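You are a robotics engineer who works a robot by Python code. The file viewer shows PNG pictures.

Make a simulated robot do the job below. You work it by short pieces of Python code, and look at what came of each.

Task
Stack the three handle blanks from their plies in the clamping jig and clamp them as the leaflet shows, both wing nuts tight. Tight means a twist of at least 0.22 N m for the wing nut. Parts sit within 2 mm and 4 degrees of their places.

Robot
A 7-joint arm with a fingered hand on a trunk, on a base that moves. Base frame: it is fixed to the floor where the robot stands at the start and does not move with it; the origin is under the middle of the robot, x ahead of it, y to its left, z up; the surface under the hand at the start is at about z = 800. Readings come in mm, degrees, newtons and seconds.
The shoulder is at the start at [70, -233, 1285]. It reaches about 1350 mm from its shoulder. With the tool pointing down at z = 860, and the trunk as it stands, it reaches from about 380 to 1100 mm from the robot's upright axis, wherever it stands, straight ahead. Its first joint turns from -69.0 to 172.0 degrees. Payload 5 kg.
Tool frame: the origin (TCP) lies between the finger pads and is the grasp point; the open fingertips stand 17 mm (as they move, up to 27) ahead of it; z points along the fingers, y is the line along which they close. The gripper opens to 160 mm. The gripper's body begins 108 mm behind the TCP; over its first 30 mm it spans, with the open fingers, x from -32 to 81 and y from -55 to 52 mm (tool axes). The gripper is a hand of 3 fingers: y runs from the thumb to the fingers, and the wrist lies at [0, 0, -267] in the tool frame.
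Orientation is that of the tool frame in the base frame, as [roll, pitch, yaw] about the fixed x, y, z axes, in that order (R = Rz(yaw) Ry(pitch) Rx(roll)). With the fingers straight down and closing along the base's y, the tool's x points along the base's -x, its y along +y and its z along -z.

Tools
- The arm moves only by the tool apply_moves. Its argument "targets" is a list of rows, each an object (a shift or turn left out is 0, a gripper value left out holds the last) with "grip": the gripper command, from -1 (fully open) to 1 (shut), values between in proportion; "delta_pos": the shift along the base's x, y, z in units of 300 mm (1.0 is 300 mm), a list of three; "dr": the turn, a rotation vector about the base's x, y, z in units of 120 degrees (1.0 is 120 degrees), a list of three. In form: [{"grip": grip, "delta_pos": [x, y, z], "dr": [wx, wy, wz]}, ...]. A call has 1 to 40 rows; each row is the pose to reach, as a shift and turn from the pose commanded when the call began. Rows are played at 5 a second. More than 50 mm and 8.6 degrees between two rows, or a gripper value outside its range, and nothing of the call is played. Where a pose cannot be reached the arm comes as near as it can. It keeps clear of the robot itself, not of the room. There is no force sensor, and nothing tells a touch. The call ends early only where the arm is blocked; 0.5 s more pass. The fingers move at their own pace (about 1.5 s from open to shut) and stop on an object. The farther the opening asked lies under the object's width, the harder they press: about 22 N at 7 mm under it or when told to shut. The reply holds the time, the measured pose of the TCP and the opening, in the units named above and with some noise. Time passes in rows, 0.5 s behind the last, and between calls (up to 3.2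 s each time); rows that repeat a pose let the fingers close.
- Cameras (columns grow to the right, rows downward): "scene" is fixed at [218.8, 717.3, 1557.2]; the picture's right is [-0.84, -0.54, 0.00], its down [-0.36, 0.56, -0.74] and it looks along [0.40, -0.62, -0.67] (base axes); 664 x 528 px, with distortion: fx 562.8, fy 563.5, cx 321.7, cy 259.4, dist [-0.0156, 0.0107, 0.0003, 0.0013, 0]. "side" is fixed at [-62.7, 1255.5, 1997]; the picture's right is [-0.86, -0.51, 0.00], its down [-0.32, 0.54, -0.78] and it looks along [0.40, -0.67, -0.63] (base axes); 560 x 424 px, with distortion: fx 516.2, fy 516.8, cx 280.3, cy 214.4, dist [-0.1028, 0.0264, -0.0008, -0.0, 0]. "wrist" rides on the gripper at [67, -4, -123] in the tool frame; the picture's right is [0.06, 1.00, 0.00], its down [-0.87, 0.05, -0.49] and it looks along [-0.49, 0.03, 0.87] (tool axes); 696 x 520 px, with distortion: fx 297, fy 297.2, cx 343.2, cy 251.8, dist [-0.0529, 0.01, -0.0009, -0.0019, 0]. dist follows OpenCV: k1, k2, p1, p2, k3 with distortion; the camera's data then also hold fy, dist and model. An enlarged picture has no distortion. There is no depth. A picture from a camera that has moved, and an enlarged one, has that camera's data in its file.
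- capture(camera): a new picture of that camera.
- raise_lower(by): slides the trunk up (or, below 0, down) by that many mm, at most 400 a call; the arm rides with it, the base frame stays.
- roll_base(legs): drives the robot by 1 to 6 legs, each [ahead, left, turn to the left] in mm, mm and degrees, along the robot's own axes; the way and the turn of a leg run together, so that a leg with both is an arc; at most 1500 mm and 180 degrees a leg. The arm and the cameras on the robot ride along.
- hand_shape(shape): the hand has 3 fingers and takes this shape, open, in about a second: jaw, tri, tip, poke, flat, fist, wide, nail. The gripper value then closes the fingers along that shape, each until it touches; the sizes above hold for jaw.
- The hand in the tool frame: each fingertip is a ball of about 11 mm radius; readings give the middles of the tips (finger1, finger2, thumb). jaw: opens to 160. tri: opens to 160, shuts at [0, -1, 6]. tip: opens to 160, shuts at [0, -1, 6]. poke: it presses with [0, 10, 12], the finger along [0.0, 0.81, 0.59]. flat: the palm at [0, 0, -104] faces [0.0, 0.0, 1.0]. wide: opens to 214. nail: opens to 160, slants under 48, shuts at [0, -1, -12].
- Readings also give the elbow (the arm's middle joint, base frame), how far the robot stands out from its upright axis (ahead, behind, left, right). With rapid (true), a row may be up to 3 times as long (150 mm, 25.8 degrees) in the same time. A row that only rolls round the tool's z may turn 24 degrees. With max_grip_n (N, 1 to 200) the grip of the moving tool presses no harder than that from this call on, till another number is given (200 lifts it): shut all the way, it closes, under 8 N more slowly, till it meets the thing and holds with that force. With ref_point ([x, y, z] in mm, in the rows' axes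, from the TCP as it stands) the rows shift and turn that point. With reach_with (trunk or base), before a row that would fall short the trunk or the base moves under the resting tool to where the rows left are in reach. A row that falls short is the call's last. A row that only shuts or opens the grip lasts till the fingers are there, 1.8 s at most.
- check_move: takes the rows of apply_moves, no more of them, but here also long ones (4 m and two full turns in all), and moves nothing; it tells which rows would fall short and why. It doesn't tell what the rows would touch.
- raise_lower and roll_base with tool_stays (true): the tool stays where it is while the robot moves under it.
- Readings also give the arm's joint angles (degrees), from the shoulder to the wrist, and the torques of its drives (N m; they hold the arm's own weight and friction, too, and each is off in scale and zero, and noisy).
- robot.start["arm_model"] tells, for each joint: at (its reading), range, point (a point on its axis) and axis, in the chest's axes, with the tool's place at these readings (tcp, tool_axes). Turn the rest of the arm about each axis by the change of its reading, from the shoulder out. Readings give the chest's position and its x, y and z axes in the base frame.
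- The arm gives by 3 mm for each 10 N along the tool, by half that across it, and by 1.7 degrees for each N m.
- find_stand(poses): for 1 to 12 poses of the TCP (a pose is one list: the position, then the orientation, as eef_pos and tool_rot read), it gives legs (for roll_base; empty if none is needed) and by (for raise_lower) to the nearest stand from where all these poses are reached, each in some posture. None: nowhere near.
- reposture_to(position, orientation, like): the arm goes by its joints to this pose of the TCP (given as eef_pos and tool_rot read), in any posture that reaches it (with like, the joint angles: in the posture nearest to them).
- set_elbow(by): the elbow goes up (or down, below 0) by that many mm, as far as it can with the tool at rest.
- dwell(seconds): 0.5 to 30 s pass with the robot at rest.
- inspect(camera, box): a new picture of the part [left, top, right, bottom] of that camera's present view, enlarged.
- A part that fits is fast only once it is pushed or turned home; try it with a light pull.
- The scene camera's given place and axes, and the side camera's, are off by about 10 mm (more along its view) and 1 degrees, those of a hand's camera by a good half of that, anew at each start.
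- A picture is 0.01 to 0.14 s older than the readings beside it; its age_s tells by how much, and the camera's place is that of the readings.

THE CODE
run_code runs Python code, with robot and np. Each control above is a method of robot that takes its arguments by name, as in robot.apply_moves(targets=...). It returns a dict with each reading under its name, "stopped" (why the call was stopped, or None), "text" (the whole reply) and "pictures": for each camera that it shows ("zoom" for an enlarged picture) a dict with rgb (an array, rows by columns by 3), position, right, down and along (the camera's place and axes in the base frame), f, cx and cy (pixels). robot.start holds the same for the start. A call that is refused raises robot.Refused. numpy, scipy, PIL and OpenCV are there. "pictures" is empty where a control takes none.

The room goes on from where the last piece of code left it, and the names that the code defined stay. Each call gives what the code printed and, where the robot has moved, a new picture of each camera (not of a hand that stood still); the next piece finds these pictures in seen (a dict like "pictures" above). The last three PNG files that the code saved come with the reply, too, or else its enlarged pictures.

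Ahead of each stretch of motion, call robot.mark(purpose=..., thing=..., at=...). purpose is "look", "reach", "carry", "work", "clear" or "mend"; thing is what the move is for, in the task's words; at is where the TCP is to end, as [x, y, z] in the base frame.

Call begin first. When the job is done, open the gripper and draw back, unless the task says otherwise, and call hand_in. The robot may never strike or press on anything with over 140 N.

Request:
begin()

```text
The code runs in /workdir/runs/start0.
time: 0.0
eef_pos: [654.9, -227.7, 1043.0]
tool_rot: [-180.0, -0.2, -180.0]
width: 160.1
shape: jaw
fingertips: [[15.4, 90.5, 6.8], [-15.0, 89.5, 6.0], [0.2, -92.3, 4.4]]
joint angles: [112.9, 45.2, -104.6, 120.0, -83.8, 14.6, 73.6]
joint torques: [44.57, -8.02, 21.05, -4.15, -0.06, 0.07, 0.34]
elbow: [460.4, -607.8, 1440.5]
trunk travel left (down, up): [-675.0, 265.0]
robot x, y, heading: [2.9, -2.9, 0.1]
stands out: [711.0, 280.0, 280.0, 700.0]
chest position: [6.1, -5.0, 1284.2]
chest axes: [[1.0, 0.0, -0.0042], [0.0, 1.0, 0.0042], [0.0042, -0.0042, 1.0]]
at 0 s; pictures: scene, wrist, side
```

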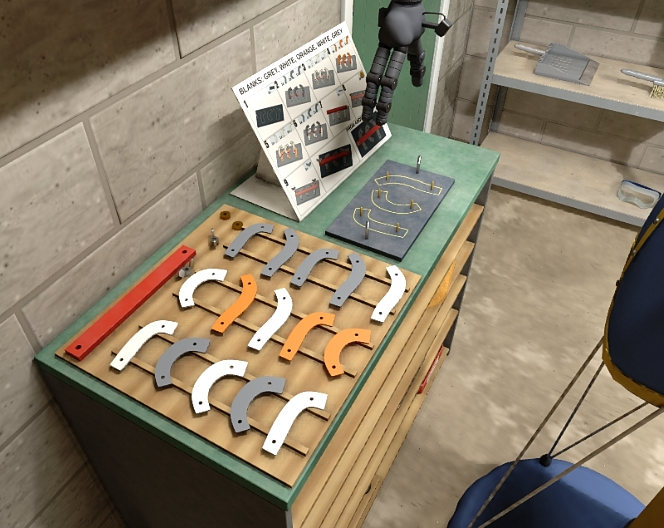

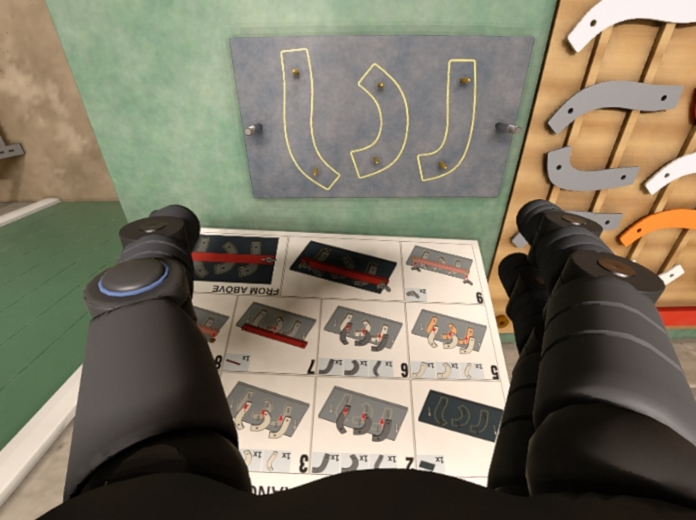

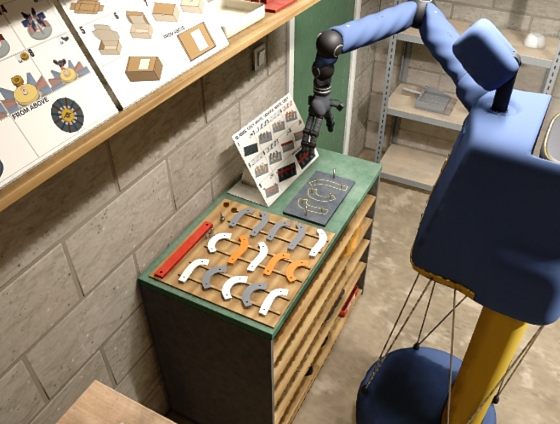

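```python
import json
print(robot.start.keys())
for k,v in robot.start.items():
    if k not in('pictures',): print(k, v)
for k,v in robot.start['pictures'].items():
    print(k,{a:(b if a!='rgb' else b.shape) for a,b in v.items()})
from PIL import Image
def zoom(cam,box,name=None):
    r=robot.inspect(camera=cam,box=box)
    p=r['pictures']['zoom']
    if name: Image.fromarray(p['rgb']).save(name)
    return p
z=zoom('scene',[225,15,400,225],'a.png'); print({a:(b if a!='rgb' else b.shape) for a,b in z.items()})
z=zoom('wrist',[170,220,530,500]); Image.fromarray(z['rgb'][::-1,::-1]).save('b.png')
```

```text
dict_keys(['stopped', 'text', 'time', 'eef_pos', 'tool_rot', 'width', 'shape', 'fingertips', 'joint angles', 'joint torques', 'elbow', 'trunk travel left (down, up)', 'robot x, y, heading', 'stands out', 'chest position', 'chest axes', 'pictures', 'arm_model'])
stopped None
text time: 0.0
eef_pos: [654.9, -227.7, 1043.0]
tool_rot: [-180.0, -0.2, -180.0]
width: 160.1
shape: jaw
fingertips: [[15.4, 90.5, 6.8], [-15.0, 89.5, 6.0], [0.2, -92.3, 4.4]]
joint angles: [112.9, 45.2, -104.6, 120.0, -83.8, 14.6, 73.6]
joint torques: [44.57, -8.02, 21.05, -4.15, -0.06, 0.07, 0.34]
elbow: [460.4, -607.8, 1440.5]
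trunk travel left (down, up): [-675.0, 265.0]
robot x, y, heading: [2.9, -2.9, 0.1]
stands out: [711.0, 280.0, 280.0, 700.0]
chest position: [6.1, -5.0, 1284.2]
chest axes: [[1.0, 0.0, -0.0042], [0.0, 1.0, 0.0042], [0.0042, -0.0042, 1.0]]
time 0.0
eef_pos [654.9, -227.7, 1043.0]
tool_rot [-180.0, -0.2, -180.0]
width 160.1
shape jaw
fingertips [[15.4, 90.5, 6.8], [-15.0, 89.5, 6.0], [0.2, -92.3, 4.4]]
joint angles [112.9, 45.2, -104.6, 120.0, -83.8, 14.6, 73.6]
joint torques [44.57, -8.02, 21.05, -4.15, -0.06, 0.07, 0.34]
elbow [460.4, -607.8, 1440.5]
trunk travel left (down, up) [-675.0, 265.0]
robot x, y, heading [2.9, -2.9, 0.1]
stands out [711.0, 280.0, 280.0, 700.0]
chest position [6.1, -5.0, 1284.2]
chest axes [[1.0, 0.0, -0.0042], [0.0, 1.0, 0.0042], [0.0042, -0.0042, 1.0]]
arm_model {'at': [112.92, 45.17, -104.6, 120.0, -83.79, 14.56, 73.58], 'range': [[-66.0, 170.0], [-23.0, 147.0], [-147.0, 147.0], [2.0, 144.0], [-84.0, 84.0], [-115.0, 115.0], [-172.0, 172.0]], 'point': [[64.6, -139.9, 1.4], [64.6, -227.9, 1.8], [173.8, -347.1, 49.0], [456.2, -599.8, 160.4], [621.8, -209.2, 123.8], [645.2, -216.5, 32.8], [645.6, -217.0, -22.2]], 'axis': [[0.0, -1.0, 0.0042], [0.3932, -0.0038, -0.9194], [0.6483, -0.708, 0.2802], [-0.2162, 0.1817, 0.9593], [0.9264, -0.272, 0.2603], [0.283, 0.9591, -0.0051], [0.0074, -0.0075, -0.9999]], 'slides': [False, False, False, False, False, False, False], 'tcp': [647.2, -218.5, -233.9], 'tool_axes': [[-1.0, 0.0002, -0.0074], [0.0003, 1.0, -0.0075], [0.0074, -0.0075, -0.9999]]}
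scene {'position': array([ 218.8,  717.3, 1557.2]), 'right': array([-0.8424, -0.5388,  0.    ]), 'down': array([-0.3613,  0.5649, -0.7418]), 'along': array([ 0.3997, -0.6249, -0.6706]), 'f': 562.8, 'cx': 321.7, 'cy': 259.4, 'fy': 563.5, 'dist': array([-0.0156,  0.0107,  0.0003,  0.0013,  0.    ]), 'model': 'radial', 'age_s': 0.047, 'rgb': (528, 664, 3)}
wrist {'position': array([ 590. , -231.5, 1165.5]), 'right': array([-0.0616,  0.9981,  0.0023]), 'down': array([0.8692, 0.0525, 0.4917]), 'along': array([ 0.4906,  0.0322, -0.8708]), 'f': 297.0, 'cx': 343.2, 'cy': 251.8, 'fy': 297.2, 'dist': array([-0.0529,  0.01  , -0.0009, -0.0019,  0.    ]), 'model': 'radial', 'age_s': 0.045, 'rgb': (520, 696, 3)}
side {'position': array([ -62.7, 1255.5, 1997. ]), 'right': array([-0.8585, -0.5128,  0.    ]), 'down': array([-0.3211,  0.5376, -0.7797]), 'along': array([ 0.3998, -0.6694, -0.6262]), 'f': 516.2, 'cx': 280.3, 'cy': 214.4, 'fy': 516.8, 'dist': array([-0.1028,  0.0264, -0.0008, -0.    ,  0.    ]), 'model': 'radial', 'age_s': 0.097, 'rgb': (424, 560, 3)}
{'position': array([ 218.8,  717.3, 1557.2]), 'right': array([-0.8424, -0.5388,  0.    ]), 'down': array([-0.3613,  0.5649, -0.7418]), 'along': array([ 0.3997, -0.6249, -0.6706]), 'f': 1398.4, 'cx': 355.4, 'cy': 608.8, 'age_s': 0.047, 'rgb': (524, 664, 3)}
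at 0 s; pictures: a.png, b.png
```

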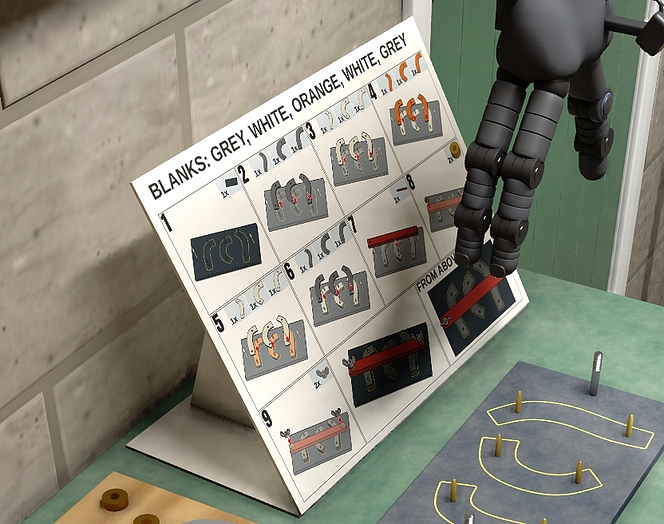

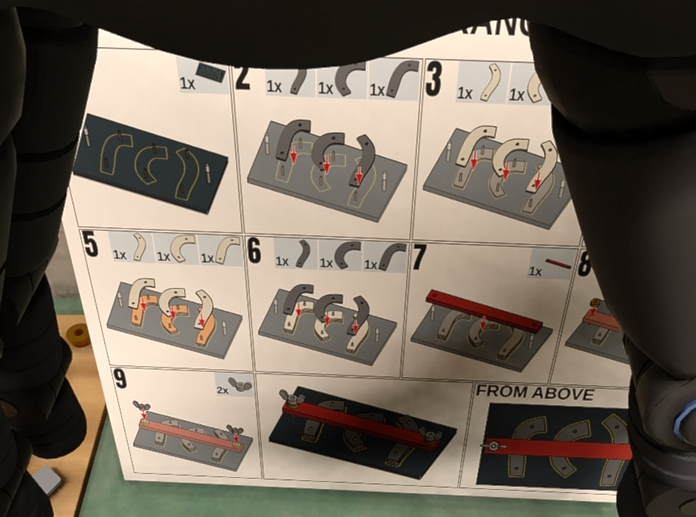

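```python
z=zoom('scene',[320,40,400,130],'a.png')
z=zoom('scene',[50,190,250,380],'b.png')
z=zoom('scene',[190,200,420,400],'c.png')
```

```text
at 0 s; pictures: a.png, b.png, c.png
```

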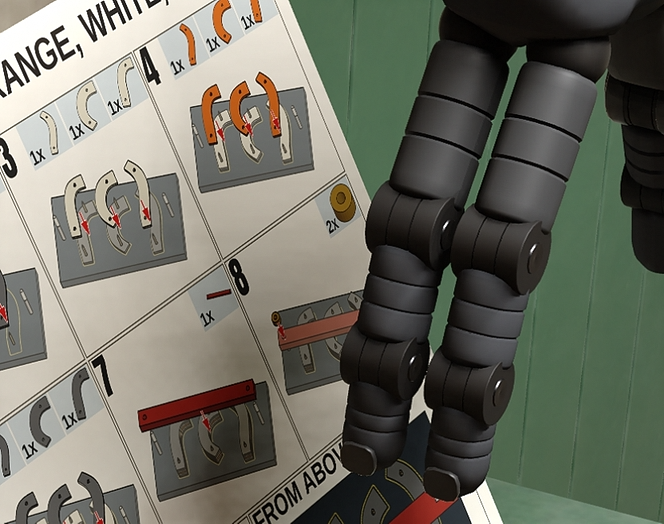

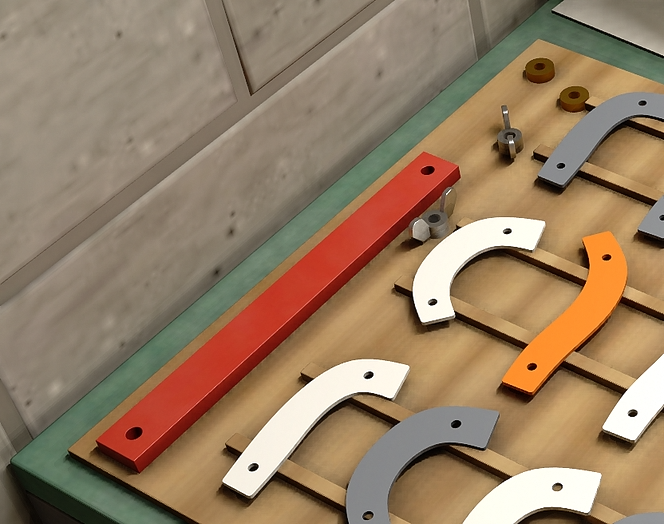

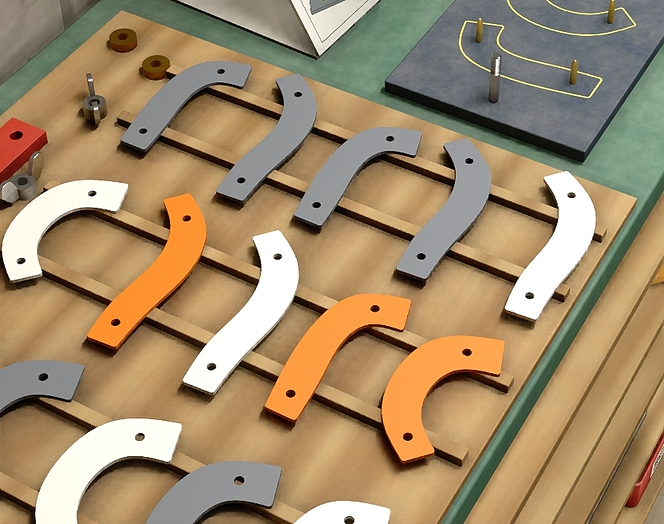

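```python
z=zoom('wrist',[170,225,330,345]); Image.fromarray(z['rgb'][::-1,::-1]).save('a.png')
z=zoom('wrist',[280,225,490,345]); Image.fromarray(z['rgb'][::-1,::-1]).save('b.png')
z=zoom('wrist',[220,10,545,220],'c.png')
```

```text
at 0 s; pictures: a.png, b.png, c.png
```

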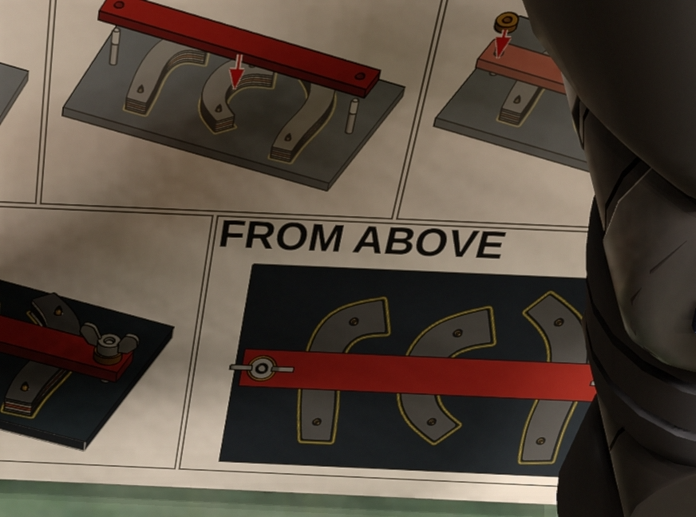

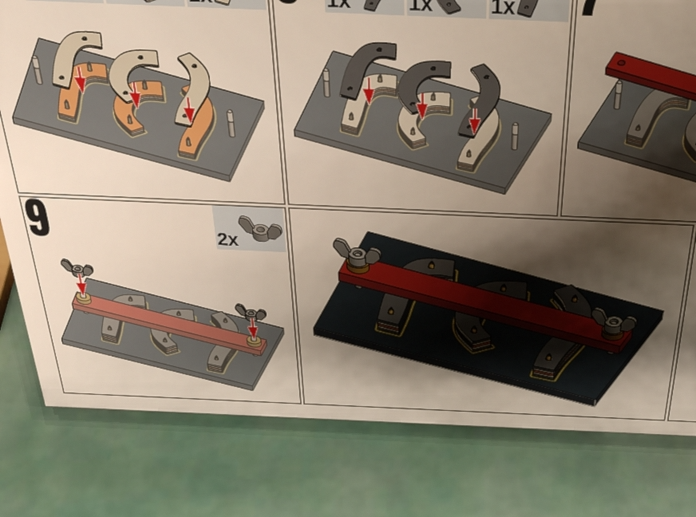

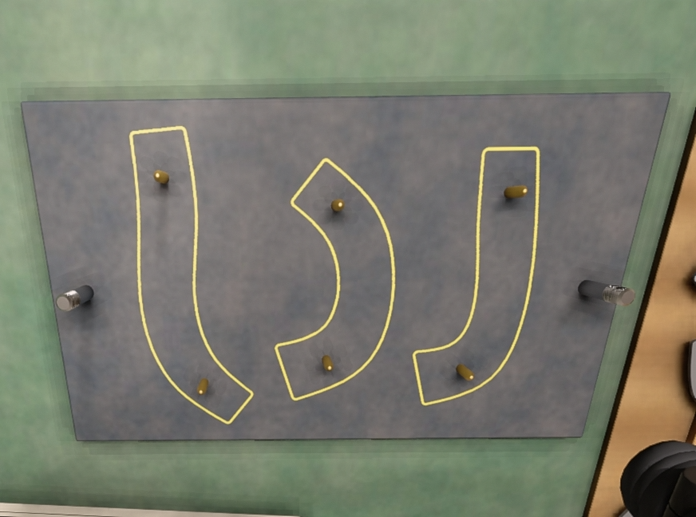

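```python
import cv2, pickle
from scipy.spatial.transform import Rotation as Rot
from scipy.optimize import least_squares
def camR(p): return np.array([p['right'],p['down'],p['along']],float)
def proj(p,X):
    X=np.atleast_2d(np.array(X,float)); c=(X-p['position'])@camR(p).T
    x=c[:,0]/c[:,2]; y=c[:,1]/c[:,2]
    if 'dist' in p and p['dist'] is not None:
        k1,k2,p1,p2,k3=p['dist']; r2=x*x+y*y; d=1+k1*r2+k2*r2**2+k3*r2**3
        x,y=x*d+2*p1*x*y+p2*(r2+2*x*x), y*d+p1*(r2+2*y*y)+2*p2*x*y
    return np.c_[p['cx']+p['f']*x,p['cy']+p.get('fy',p['f'])*y]
def ray(p,uv):
    uv=np.atleast_2d(np.array(uv,float))
    K=np.array([[p['f'],0,p['cx']],[0,p.get('fy',p['f']),p['cy']],[0,0,1]])
    if 'dist' in p and p['dist'] is not None:
        n=cv2.undistortPointsIter(uv.reshape(-1,1,2),K,np.array(p['dist'],float),None,None,(cv2.TERM_CRITERIA_COUNT,50,0)).reshape(-1,2)
    else: n=(uv-[p['cx'],p['cy']])/[K[0,0],K[1,1]]
    d=np.c_[n,np.ones(len(n))]@np.linalg.inv(camR(p)).T
    return d/np.linalg.norm(d,axis=1)[:,None]
def onz(p,uv,z):
    d=ray(p,uv); t=(z-p['position'][2])/d[:,2]
    return p['position']+d*t[:,None]
def tri(obs):
    A=np.zeros((3,3));b=np.zeros(3)
    for p,uv in obs:
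        d=ray(p,uv)[0];M=np.eye(3)-np.outer(d,d);A+=M;b+=M@p['position']
    X=np.linalg.solve(A,b)
    return X,[np.round(proj(p,X)[0]-uv,1) for p,uv in obs]
zj_s=zoom('scene',[320,150,460,265],'a.png')
zj_w=zoom('wrist',[220,10,545,220])
zj_d=zoom('side',[275,160,365,230],'b.png')
print({a:(b if a!='rgb' else b.shape) for a,b in zj_s.items()})
```

```text
{'position': array([ 218.8,  717.3, 1557.2]), 'right': array([-0.8424, -0.5388,  0.    ]), 'down': array([-0.3613,  0.5649, -0.7418]), 'along': array([ 0.3997, -0.6249, -0.6706]), 'f': 2563.1, 'cx': 20.9, 'cy': 498.1, 'age_s': 0.047, 'rgb': (524, 664, 3)}
at 0 s; pictures: a.png, b.png
```

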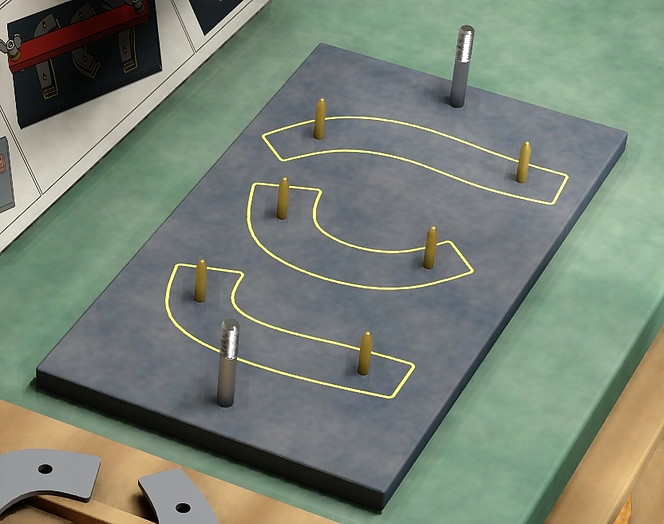

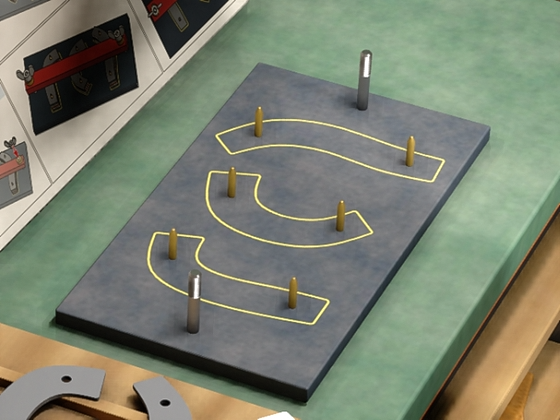

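```python
pts={
'c_far_wall':((321,43),(76,440),(259,63)),
'c_far_rob':((627,131),(22,101),(489,127)),
'c_near_rob':((384,493),(669,93),(306,389)),
'c_near_wall':((36,370),(582,436),(56,312)),
'S1':((526,142),(160,177),(411,136)),
'S2':((321,98),(202,392),(259,106)),
'C1':((433,227),(339,206),(341,201)),
'C2':((284,178),(328,367),(232,167)),
'J1':((367,332),(525,191),(293,277)),
'J2':((202,260),(470,377),(173,228)),
'studF':((467,29),(65,302),(366,52)),
'studN':((231,323),(626,296),(194,274)),
}
for k,(a,b,c) in pts.items():
    X,r=tri([(zj_s,a),(zj_w,b),(zj_d,c)]); print(k,X.round(1),r)
# scene mosaic at 6x
def mosaic(cam,boxes): return [zoom(cam,b) for b in boxes]
def rect(ps,x0,x1,y0,y1,z,s=2.0):
    # top view: image up = +x, image left = +y
    W=int((y1-y0)*s);H=int((x1-x0)*s)
    yy=y1-(np.arange(W)+0.5)/s; xx=x1-(np.arange(H)+0.5)/s
    X=np.stack([np.repeat(xx,W),np.tile(yy,H),np.full(W*H,z)],1)
    out=np.zeros((H,W,3),np.uint8);best=np.full((H,W),-1e9)
    for p in ps:
        uv=proj(p,X).reshape(H,W,2).astype(np.float32);h,w=p['rgb'].shape[:2]
        m=np.minimum(np.minimum(uv[...,0],w-1-uv[...,0]),np.minimum(uv[...,1],h-1-uv[...,1]))
        im=cv2.remap(np.ascontiguousarray(p['rgb']),uv[...,0],uv[...,1],cv2.INTER_LINEAR)
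        k=(m>best)&(m>0);out[k]=im[k];best[k]=m[k]
    return out
boxes=[[x,y,x+110,y+87] for x in range(45,440,95) for y in range(150,470,72)]
MS=mosaic('scene',boxes)
im=rect(MS,420,1000,-420,460,810,1.6); Image.fromarray(im).save('a.png')
```

```text
c_far_wall [ 708.8 -329.1  829.7] [array([-10.7,  17.2]), array([-0.3, -6. ]), array([  3.5, -15.7])]
c_far_rob [ 547.1 -345.   823.5] [array([-17. ,  19.7]), array([ -9.7, -19.6]), array([  0.7, -13.8])]
c_near_rob [528.9 -46.2 817.8] [array([-12.2,  17. ]), array([-0.5, -8.5]), array([  2.7, -13.1])]
c_near_wall [694.5 -33.5 819.6] [array([-6.6, 19.6]), array([-0.5, -1.6]), array([  3.1, -15.1])]
S1 [ 574.3 -278.5  846.5] [array([-15.4,  17.8]), array([ -5.6, -16.8]), array([  0.7, -13.9])]
S2 [ 671.8 -256.   849.8] [array([-10.4,  17.3]), array([-0.6, -6.1]), array([  3.2, -14.9])]
C1 [ 582.3 -195.8  843.8] [array([-13.4,  17.9]), array([ -2. , -11.3]), array([  2.1, -14.5])]
C2 [ 656.9 -191.6  845.6] [array([-9.7, 17.9]), array([-0.3, -4.4]), array([  3.7, -14.7])]
J1 [ 572.4 -111.2  842.9] [array([-11.7,  17.8]), array([-0.7, -8.2]), array([  2.6, -14.1])]
J2 [ 658.4 -116.5  844.1] [array([-8.9, 18. ]), array([-0.3, -3.2]), array([  3.8, -14.3])]
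studF [ 626.7 -317.4  872.2] [array([-14.1,  17.1]), array([ -3.9, -13. ]), array([  2. , -14.7])]
studN [613.2 -60.2 863.6] [array([-9.8, 19.8]), array([-0.3, -3.7]), array([  4.2, -15.2])]
at 0 s; pictures: a.png
```

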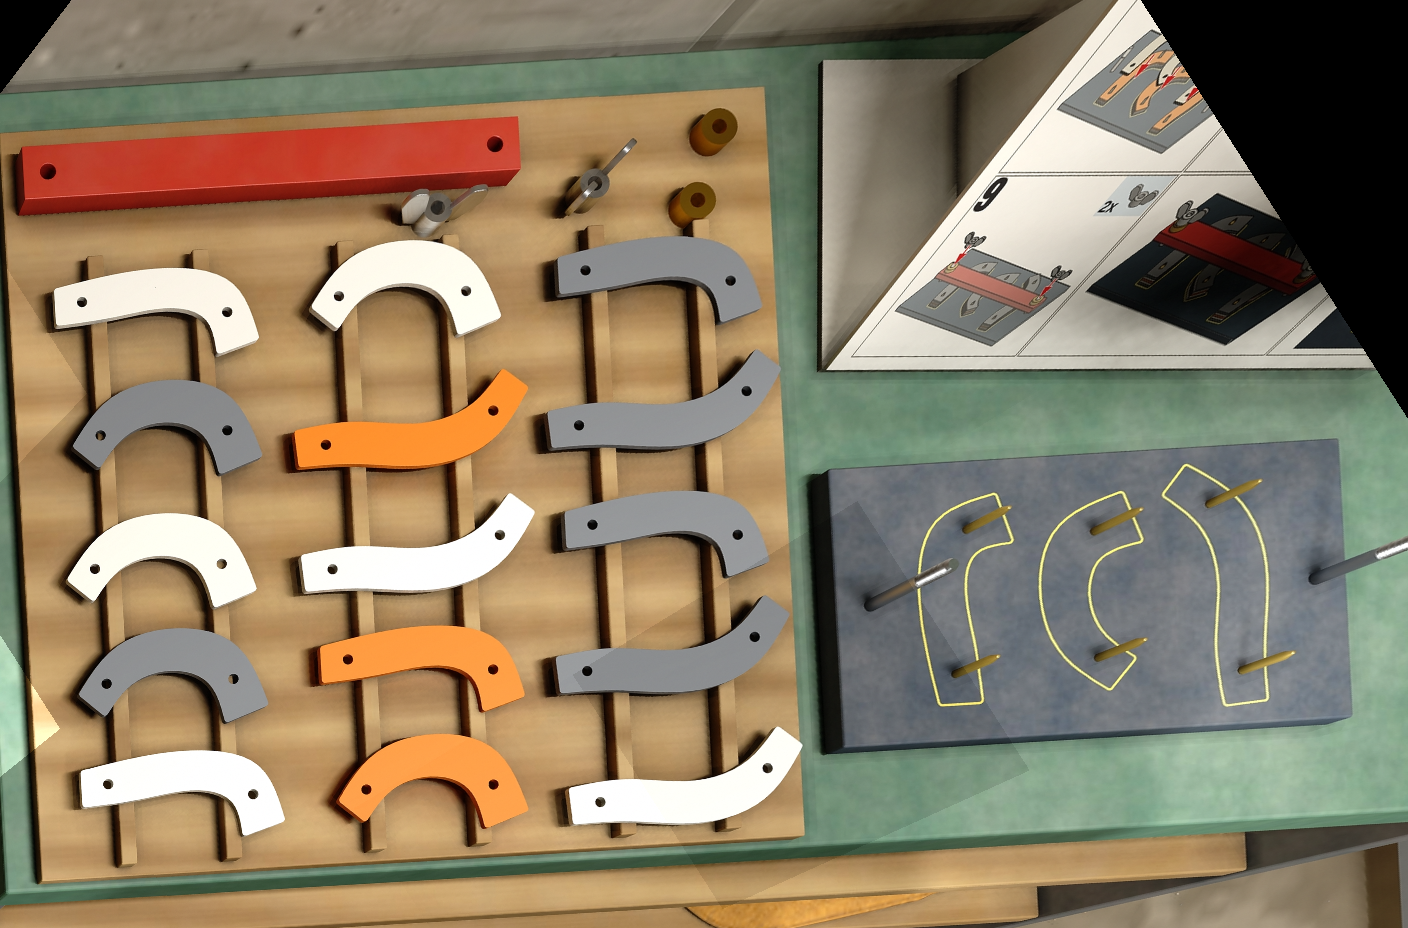

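```python
rs=[robot.capture(camera='wrist') for i in range(8)]
print(rs[0].keys()); print(rs[0]['text'])
for r in rs: print(r.get('eef_pos'),r.get('tool_rot'),r['pictures']['wrist']['position'],r['pictures']['wrist']['along'],r['pictures']['wrist']['right'])
def row(d,rv,g=None):
    o={'delta_pos':[float(v)/300 for v in d],'dr':[float(v)/120 for v in rv]}
    if g is not None:o['grip']=float(g)
    return o
p0=np.array(robot.start['eef_pos'])
for tgt in [(830,50,825),(590,50,825),(530,360,825),(830,360,825),(900,290,830)]:
  for ang in (-90,90):
    r=robot.check_move(targets=[row((np.array(tgt)-p0)*[1,1,0.5],(0,0,ang)),row(np.array(tgt)-p0,(0,0,ang))])
    print(tgt,ang,r['text'])
```

```text
dict_keys(['stopped', 'text', 'taken', 'pictures'])
taken
None None [ 590.  -231.5 1165.5] [ 0.4906  0.0322 -0.8708] [-0.0616  0.9981  0.0023]
None None [ 590.  -231.5 1165.5] [ 0.4906  0.0322 -0.8708] [-0.0616  0.9981  0.0023]
None None [ 590.  -231.5 1165.5] [ 0.4906  0.0322 -0.8708] [-0.0616  0.9981  0.0023]
None None [ 590.  -231.5 1165.5] [ 0.4906  0.0322 -0.8708] [-0.0616  0.9981  0.0023]
None None [ 590.  -231.5 1165.5] [ 0.4906  0.0322 -0.8708] [-0.0616  0.9981  0.0023]
None None [ 590.  -231.5 1165.5] [ 0.4906  0.0322 -0.8708] [-0.0616  0.9981  0.0023]
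None None [ 590.  -231.5 1165.5] [ 0.4906  0.0322 -0.8708] [-0.0616  0.9981  0.0023]
None None [ 590.  -231.5 1165.5] [ 0.4906  0.0322 -0.8708] [-0.0616  0.9981  0.0023]
(830, 50, 825) -90 every row is in reach
fingertips at the last pose, as now bent (base frame): [[920.0, 66.0, 819.0], [920.0, 36.0, 819.0], [738.0, 52.0, 821.0]]
(830, 50, 825) 90 every row is in reach
fingertips at the last pose, as now bent (base frame): [[740.0, 37.0, 819.0], [740.0, 67.0, 819.0], [922.0, 51.0, 821.0]]
(590, 50, 825) -90 would fall short: row 1, 2 (row 1: joint 5, 7 at its end (1 is at the shoulder); short by 46.0 mm and 14.0 degrees; another posture of the arm reaches the last pose; with reach_with the robot looks for a place from which the rows are in reach)
fingertips at the last pose, as now bent (base frame): [[680.0, 66.0, 819.0], [680.0, 36.0, 819.0], [498.0, 52.0, 821.0]]
(590, 50, 825) 90 every row is in reach
fingertips at the last pose, as now bent (base frame): [[500.0, 37.0, 819.0], [500.0, 67.0, 819.0], [682.0, 51.0, 821.0]]
(530, 360, 825) -90 would fall short: row 1, 2 (row 1: joint 5, 7 at its end (1 is at the shoulder); short by 153.0 mm and 23.0 degrees; another posture of the arm reaches the last pose; with reach_with the robot looks for a place from which the rows are in reach)
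fingertips at the last pose, as now bent (base frame): [[620.0, 376.0, 819.0], [620.0, 346.0, 819.0], [438.0, 362.0, 821.0]]
(530, 360, 825) 90 every row is in reach
fingertips at the last pose, as now bent (base frame): [[440.0, 347.0, 819.0], [440.0, 377.0, 819.0], [622.0, 361.0, 821.0]]
(830, 360, 825) -90 every row is in reach
fingertips at the last pose, as now bent (base frame): [[920.0, 376.0, 819.0], [920.0, 346.0, 819.0], [738.0, 362.0, 821.0]]
(830, 360, 825) 90 every row is in reach
fingertips at the last pose, as now bent (base frame): [[740.0, 347.0, 819.0], [740.0, 377.0, 819.0], [922.0, 361.0, 821.0]]
(900, 290, 830) -90 every row is in reach
fingertips at the last pose, as now bent (base frame): [[990.0, 306.0, 824.0], [990.0, 276.0, 824.0], [808.0, 292.0, 826.0]]
(900, 290, 830) 90 every row is in reach
fingertips at the last pose, as now bent (base frame): [[810.0, 277.0, 824.0], [810.0, 307.0, 824.0], [992.0, 291.0, 826.0]]
at 0 s; pictures: scene, wrist, side
```

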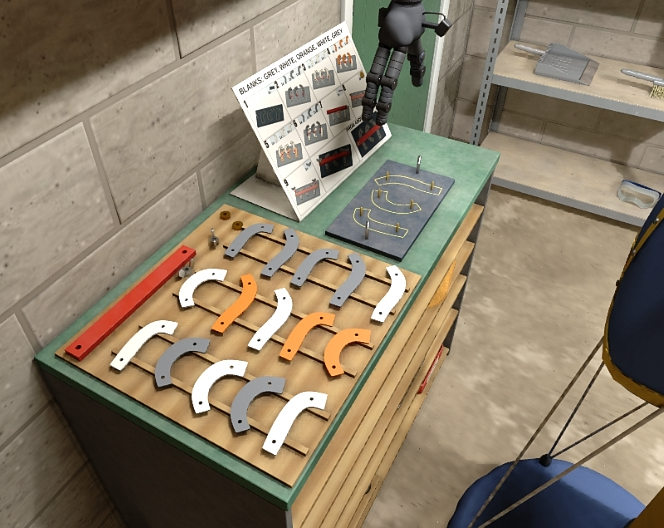

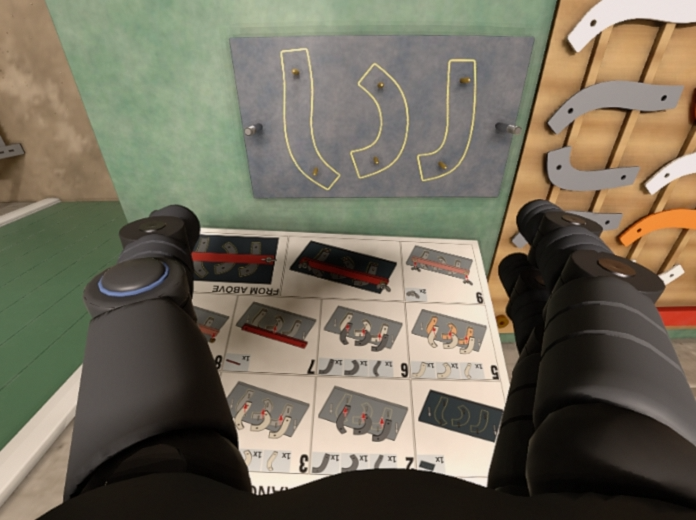

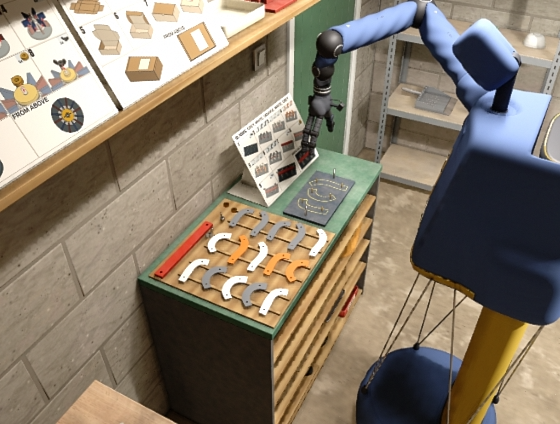

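```python
za=zoom('scene',[195,195,275,260],'a.png')
zb=zoom('scene',[250,385,335,465],'b.png')
zc=zoom('scene',[160,235,230,295],'c.png')
print(za['f'],zb['f'],zc['f'])
```

```text
4529.6 3670.7 4906.1
at 0 s; pictures: a.png, b.png, c.png
```

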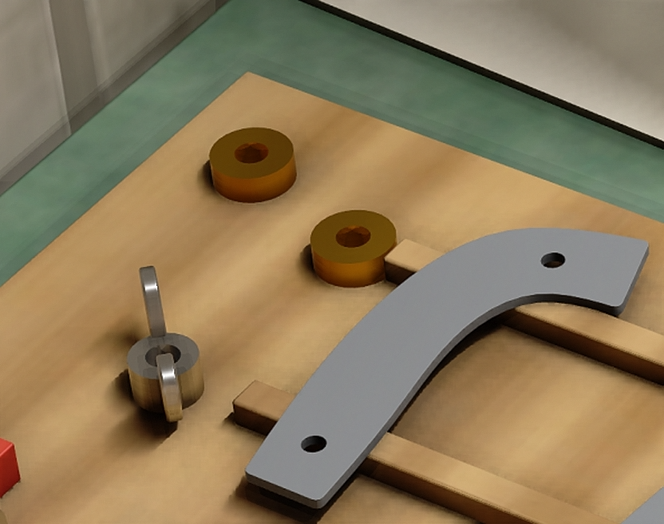

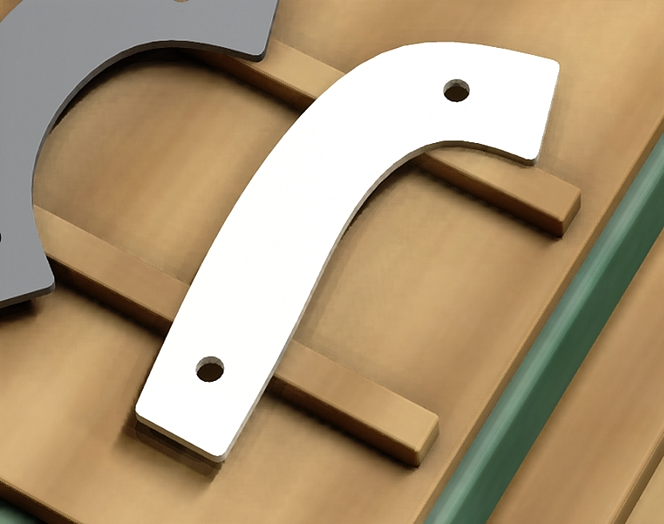

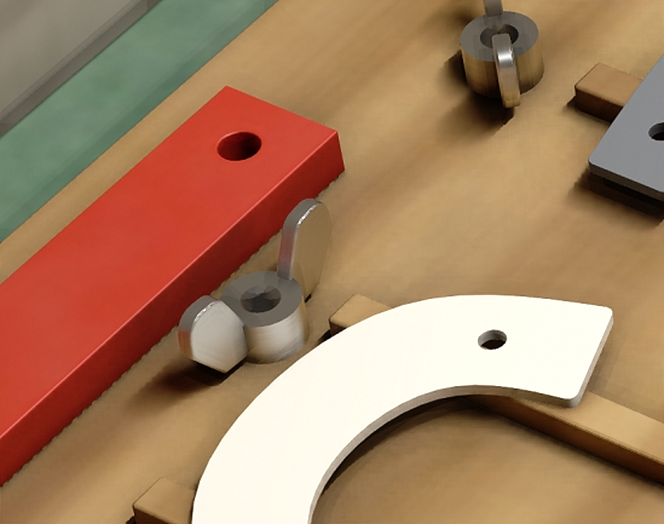

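```python
import time
def Rrpy(r): return Rot.from_euler('xyz',r,degrees=True).as_matrix()
R0=np.array([[-1,0,0],[0,1,0],[0,0,-1.]])
def Rz(a): return Rot.from_euler('z',a,degrees=True).as_matrix()
def Ryaw(a): return Rz(a)@R0      # a = turn to the left from the start posture
class S: pass
S.p=np.array(robot.start['eef_pos'],float); S.R=Rrpy(robot.start['tool_rot']); S.g=-1.0; S.last=robot.start; S.log=[]
def gw(w): return float(np.clip(1-w/80,-1,1))
def play(poses,quiet=False,**kw):
    # poses: list of (p,R,g), absolute commanded poses, one per row
    rows=[row(p-S.p,Rot.from_matrix(R@S.R.T).as_rotvec(degrees=True),g) for p,R,g in poses]
    r=robot.apply_moves(targets=rows,**kw)
    S.p,S.R,S.g=np.array(poses[-1][0],float),poses[-1][1],poses[-1][2]; S.last=r
    S.log.append((S.p.copy(),S.R.copy(),S.g,{k:v for k,v in r.items() if k not in('pictures',)}))
    if not quiet or r['stopped']: show(r)
    return r
def show(r):
    e=np.array(r['eef_pos'])-S.p; er=Rot.from_matrix(Rrpy(r['tool_rot'])@S.R.T).as_rotvec(degrees=True)
    print('t',r['time'],'pos',r['eef_pos'],'err',e.round(1),er.round(2),'w',r['width'],'tips',r['fingertips'],'stopped',r['stopped'])
    print('   q',r['joint angles'],'tq',r['joint torques'])
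    if 'short' in r['text']: print(r['text'])
def seg(a,b,step=40,astep=7.5,n=None,ease=True):
    (p0,R0_,g0),(p1,R1,g1)=a,b
    p0=np.array(p0,float);p1=np.array(p1,float)
    rv=Rot.from_matrix(R1@R0_.T).as_rotvec()
    if n is None: n=max(1,int(np.ceil(max(np.linalg.norm(p1-p0)/step,np.degrees(np.linalg.norm(rv))/astep))))
    return [(p0+(p1-p0)*t,Rot.from_rotvec(rv*t).as_matrix()@R0_,g0+(g1-g0)*t) for t in np.arange(1,n+1)/n]
def cur(): return (S.p.copy(),S.R.copy(),S.g)
def wmosaic(x0=0,x1=696,y0=0,y1=440,nx=3,ny=3):
    w=(x1-x0)/nx;h=(y1-y0)/ny
    return [zoom('wrist',[int(max(0,x0+i*w-12)),int(max(0,y0+j*h-12)),int(min(696,x0+(i+1)*w+12)),int(min(520,y0+(j+1)*h+12))]) for i in range(nx) for j in range(ny)]
VIEWS=[]
def snap(**kw):
    v={'ps':wmosaic(**kw),'p':np.array(S.last['eef_pos'],float),'R':Rrpy(S.last['tool_rot']),'cp':S.p.copy(),'cR':S.R.copy(),'tips':np.array(S.last['fingertips']),'r':{k:v for k,v in S.last.items() if k!='pictures'}}
    VIEWS.append(v); return v
t=time.time(); snap(); print(time.time()-t, VIEWS[0]['ps'][0]['f'])
MD=mosaic('side',[[x,y,x+120,y+90] for x in range(140,340,100) for y in range(160,320,70)])
robot.mark(purpose='reach',thing='grey ply',at=[660,45,825])
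r=play(seg(cur(),((660,-90,995),Ryaw(45),-0.3)))
snap()
Image.fromarray(r['pictures']['wrist']['rgb']).save('a.png')
```

```text
8.22692084312439 780.8
t 2.7 pos [659.7, -88.0, 997.8] err [-0.3  2.   2.8] [ 0.   0.  -0.1] w 102.7 tips [[15.5, 62.0, 7.2], [-14.5, 61.5, 6.7], [0.5, -63.9, 5.4]] stopped None
   q [116.5, 28.7, -115.3, 118.1, -68.8, 14.5, 42.1] tq [48.27, -3.7, 20.16, -5.34, -0.01, 0.18, 0.36]
Traceback (most recent call last):
  File "code8", line 41, in <module>
    Image.fromarray(r['pictures']['wrist']['rgb']).save('a.png')
                    ~~~~~~~~~~~~~^^^^^^^^^
KeyError: 'wrist'
at 3 s; pictures: scene, wrist, side, 082_zoom.png, 083_zoom.png, 084_zoom.png
```

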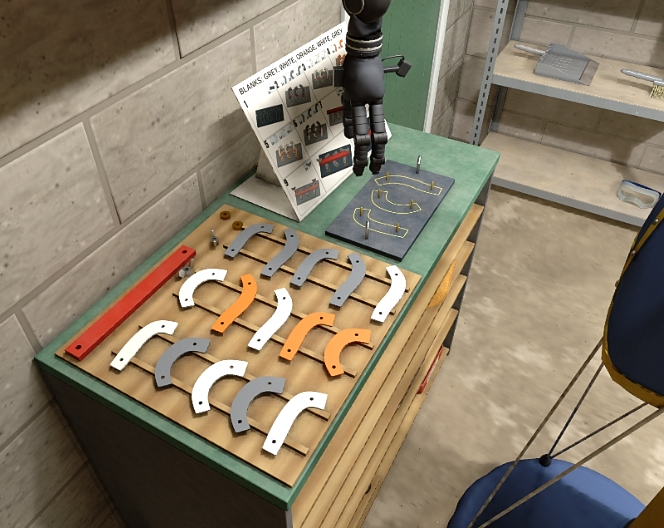

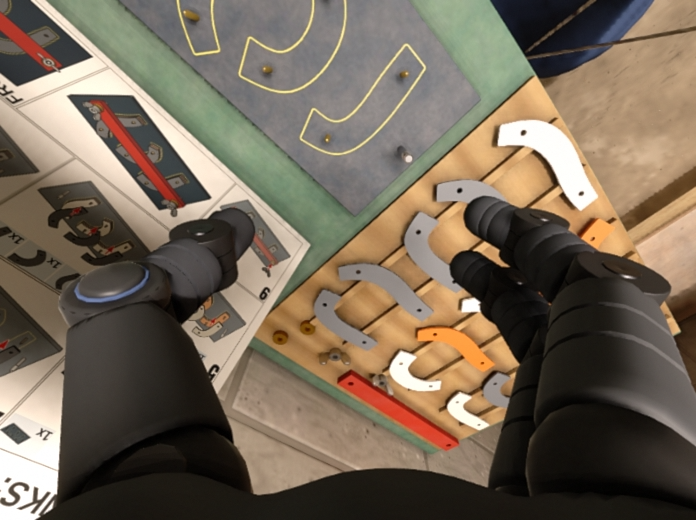

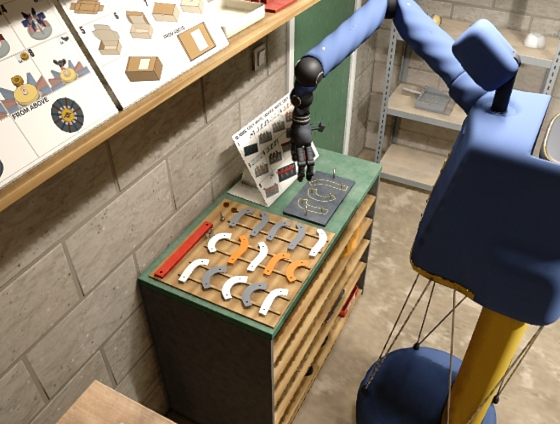

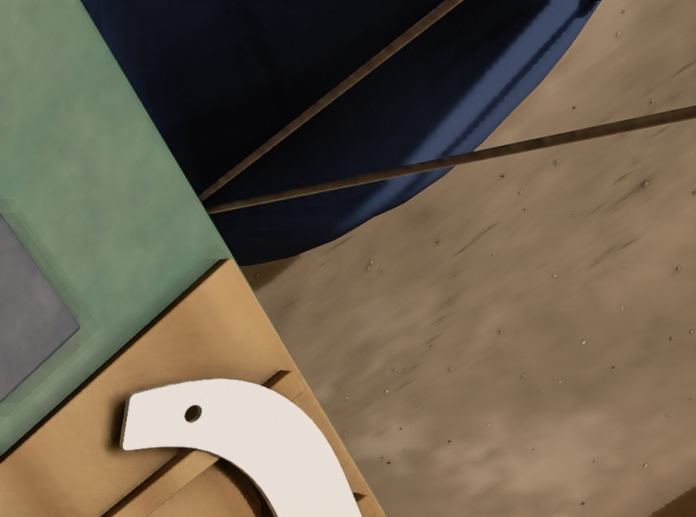

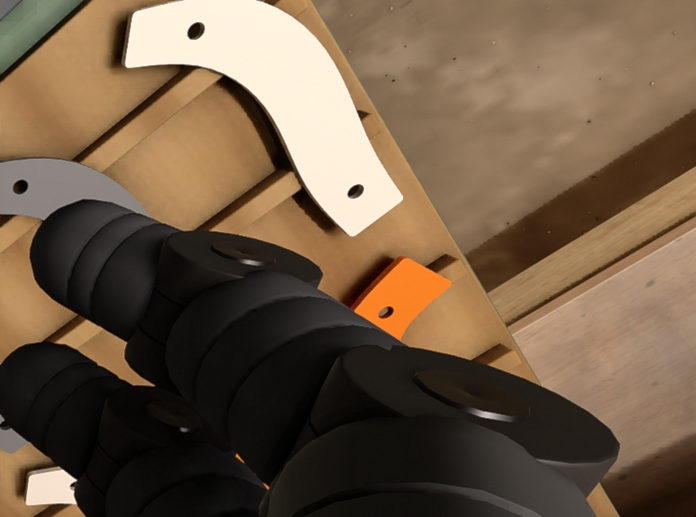

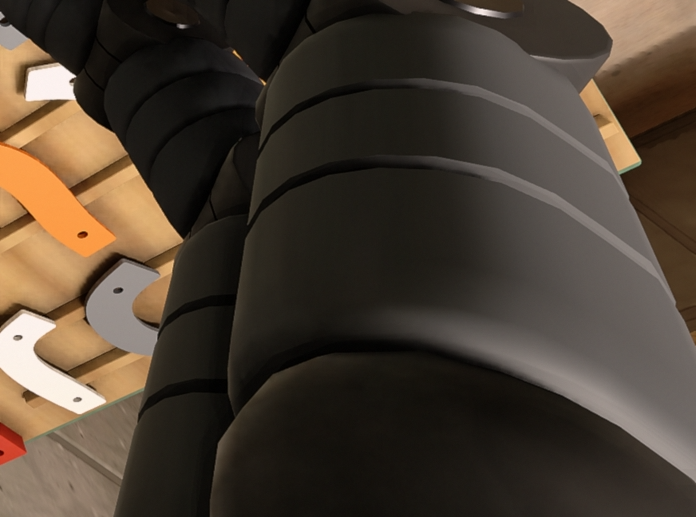

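```python
print(S.last['text'])
VIEWS[1]['hs']=zoom('scene',[320,100,420,185]); VIEWS[1]['hd']=zoom('side',[270,135,340,190])
robot.mark(purpose='reach',thing='grey ply',at=[660,40,825])
r=play(seg(cur(),((660,25,915),Ryaw(90),gw(50))))
snap()
uv=proj(robot.start['pictures']['scene'],S.p)[0]
VIEWS[2]['hs']=zoom('scene',[int(uv[0]-55),int(uv[1]-60),int(uv[0]+55),int(uv[1]+28)],'a.png')
zl=zoom('scene',[335,85,400,160],'b.png')
print(S.last['text'])
```

```text
time: 2.7
eef_pos: [659.7, -88.0, 997.8]
tool_rot: [180.0, 0.0, -135.1]
width: 102.7
shape: jaw
fingertips: [[15.5, 62.0, 7.2], [-14.5, 61.5, 6.7], [0.5, -63.9, 5.4]]
joint angles: [116.5, 28.7, -115.3, 118.1, -68.8, 14.5, 42.1]
joint torques: [48.27, -3.7, 20.16, -5.34, -0.01, 0.18, 0.36]
elbow: [532.6, -472.0, 1498.2]
joints allow a turn about the tool's z of: [130.0, -220.0]
trunk travel left (down, up): [-675.0, 265.0]
robot x, y, heading: [2.9, -2.9, 0.1]
stands out: [736.0, 280.0, 280.0, 569.0]
chest position: [4.7, -3.8, 1283.3]
chest axes: [[1.0, 0.0001, -0.0044], [-0.0001, 1.0, 0.0031], [0.0044, -0.0031, 1.0]]
t 4.5 pos [662.3, 27.9, 915.3] err [2.3 2.9 0.3] [ 0.3 -0.1 -0.1] w 51.7 tips [[14.6, 36.6, 5.7], [-14.7, 37.0, 6.3], [-0.5, -36.6, 5.7]] stopped None
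   q [111.3, 15.5, -118.3, 111.9, -61.8, 10.6, 4.1] tq [51.8, 1.03, 19.93, -3.02, 0.14, 0.01, 0.5]
time: 4.5
eef_pos: [662.3, 27.9, 915.3]
tool_rot: [-179.9, 0.3, -90.1]
width: 51.7
shape: jaw
fingertips: [[14.6, 36.6, 5.7], [-14.7, 37.0, 6.3], [-0.5, -36.6, 5.7]]
joint angles: [111.3, 15.5, -118.3, 111.9, -61.8, 10.6, 4.1]
joint torques: [51.8, 1.03, 19.93, -3.02, 0.14, 0.01, 0.5]
elbow: [587.2, -350.5, 1466.6]
joints allow a turn about the tool's z of: [170.0, -180.0]
trunk travel left (down, up): [-675.0, 265.0]
robot x, y, heading: [2.9, -2.9, 0.1]
stands out: [747.0, 280.0, 280.0, 440.0]
chest position: [5.8, -3.7, 1283.4]
chest axes: [[1.0, 0.0, -0.0047], [0.0, 1.0, 0.0026], [0.0047, -0.0026, 1.0]]
at 5 s; pictures: scene, wrist, side, a.png, b.png
```

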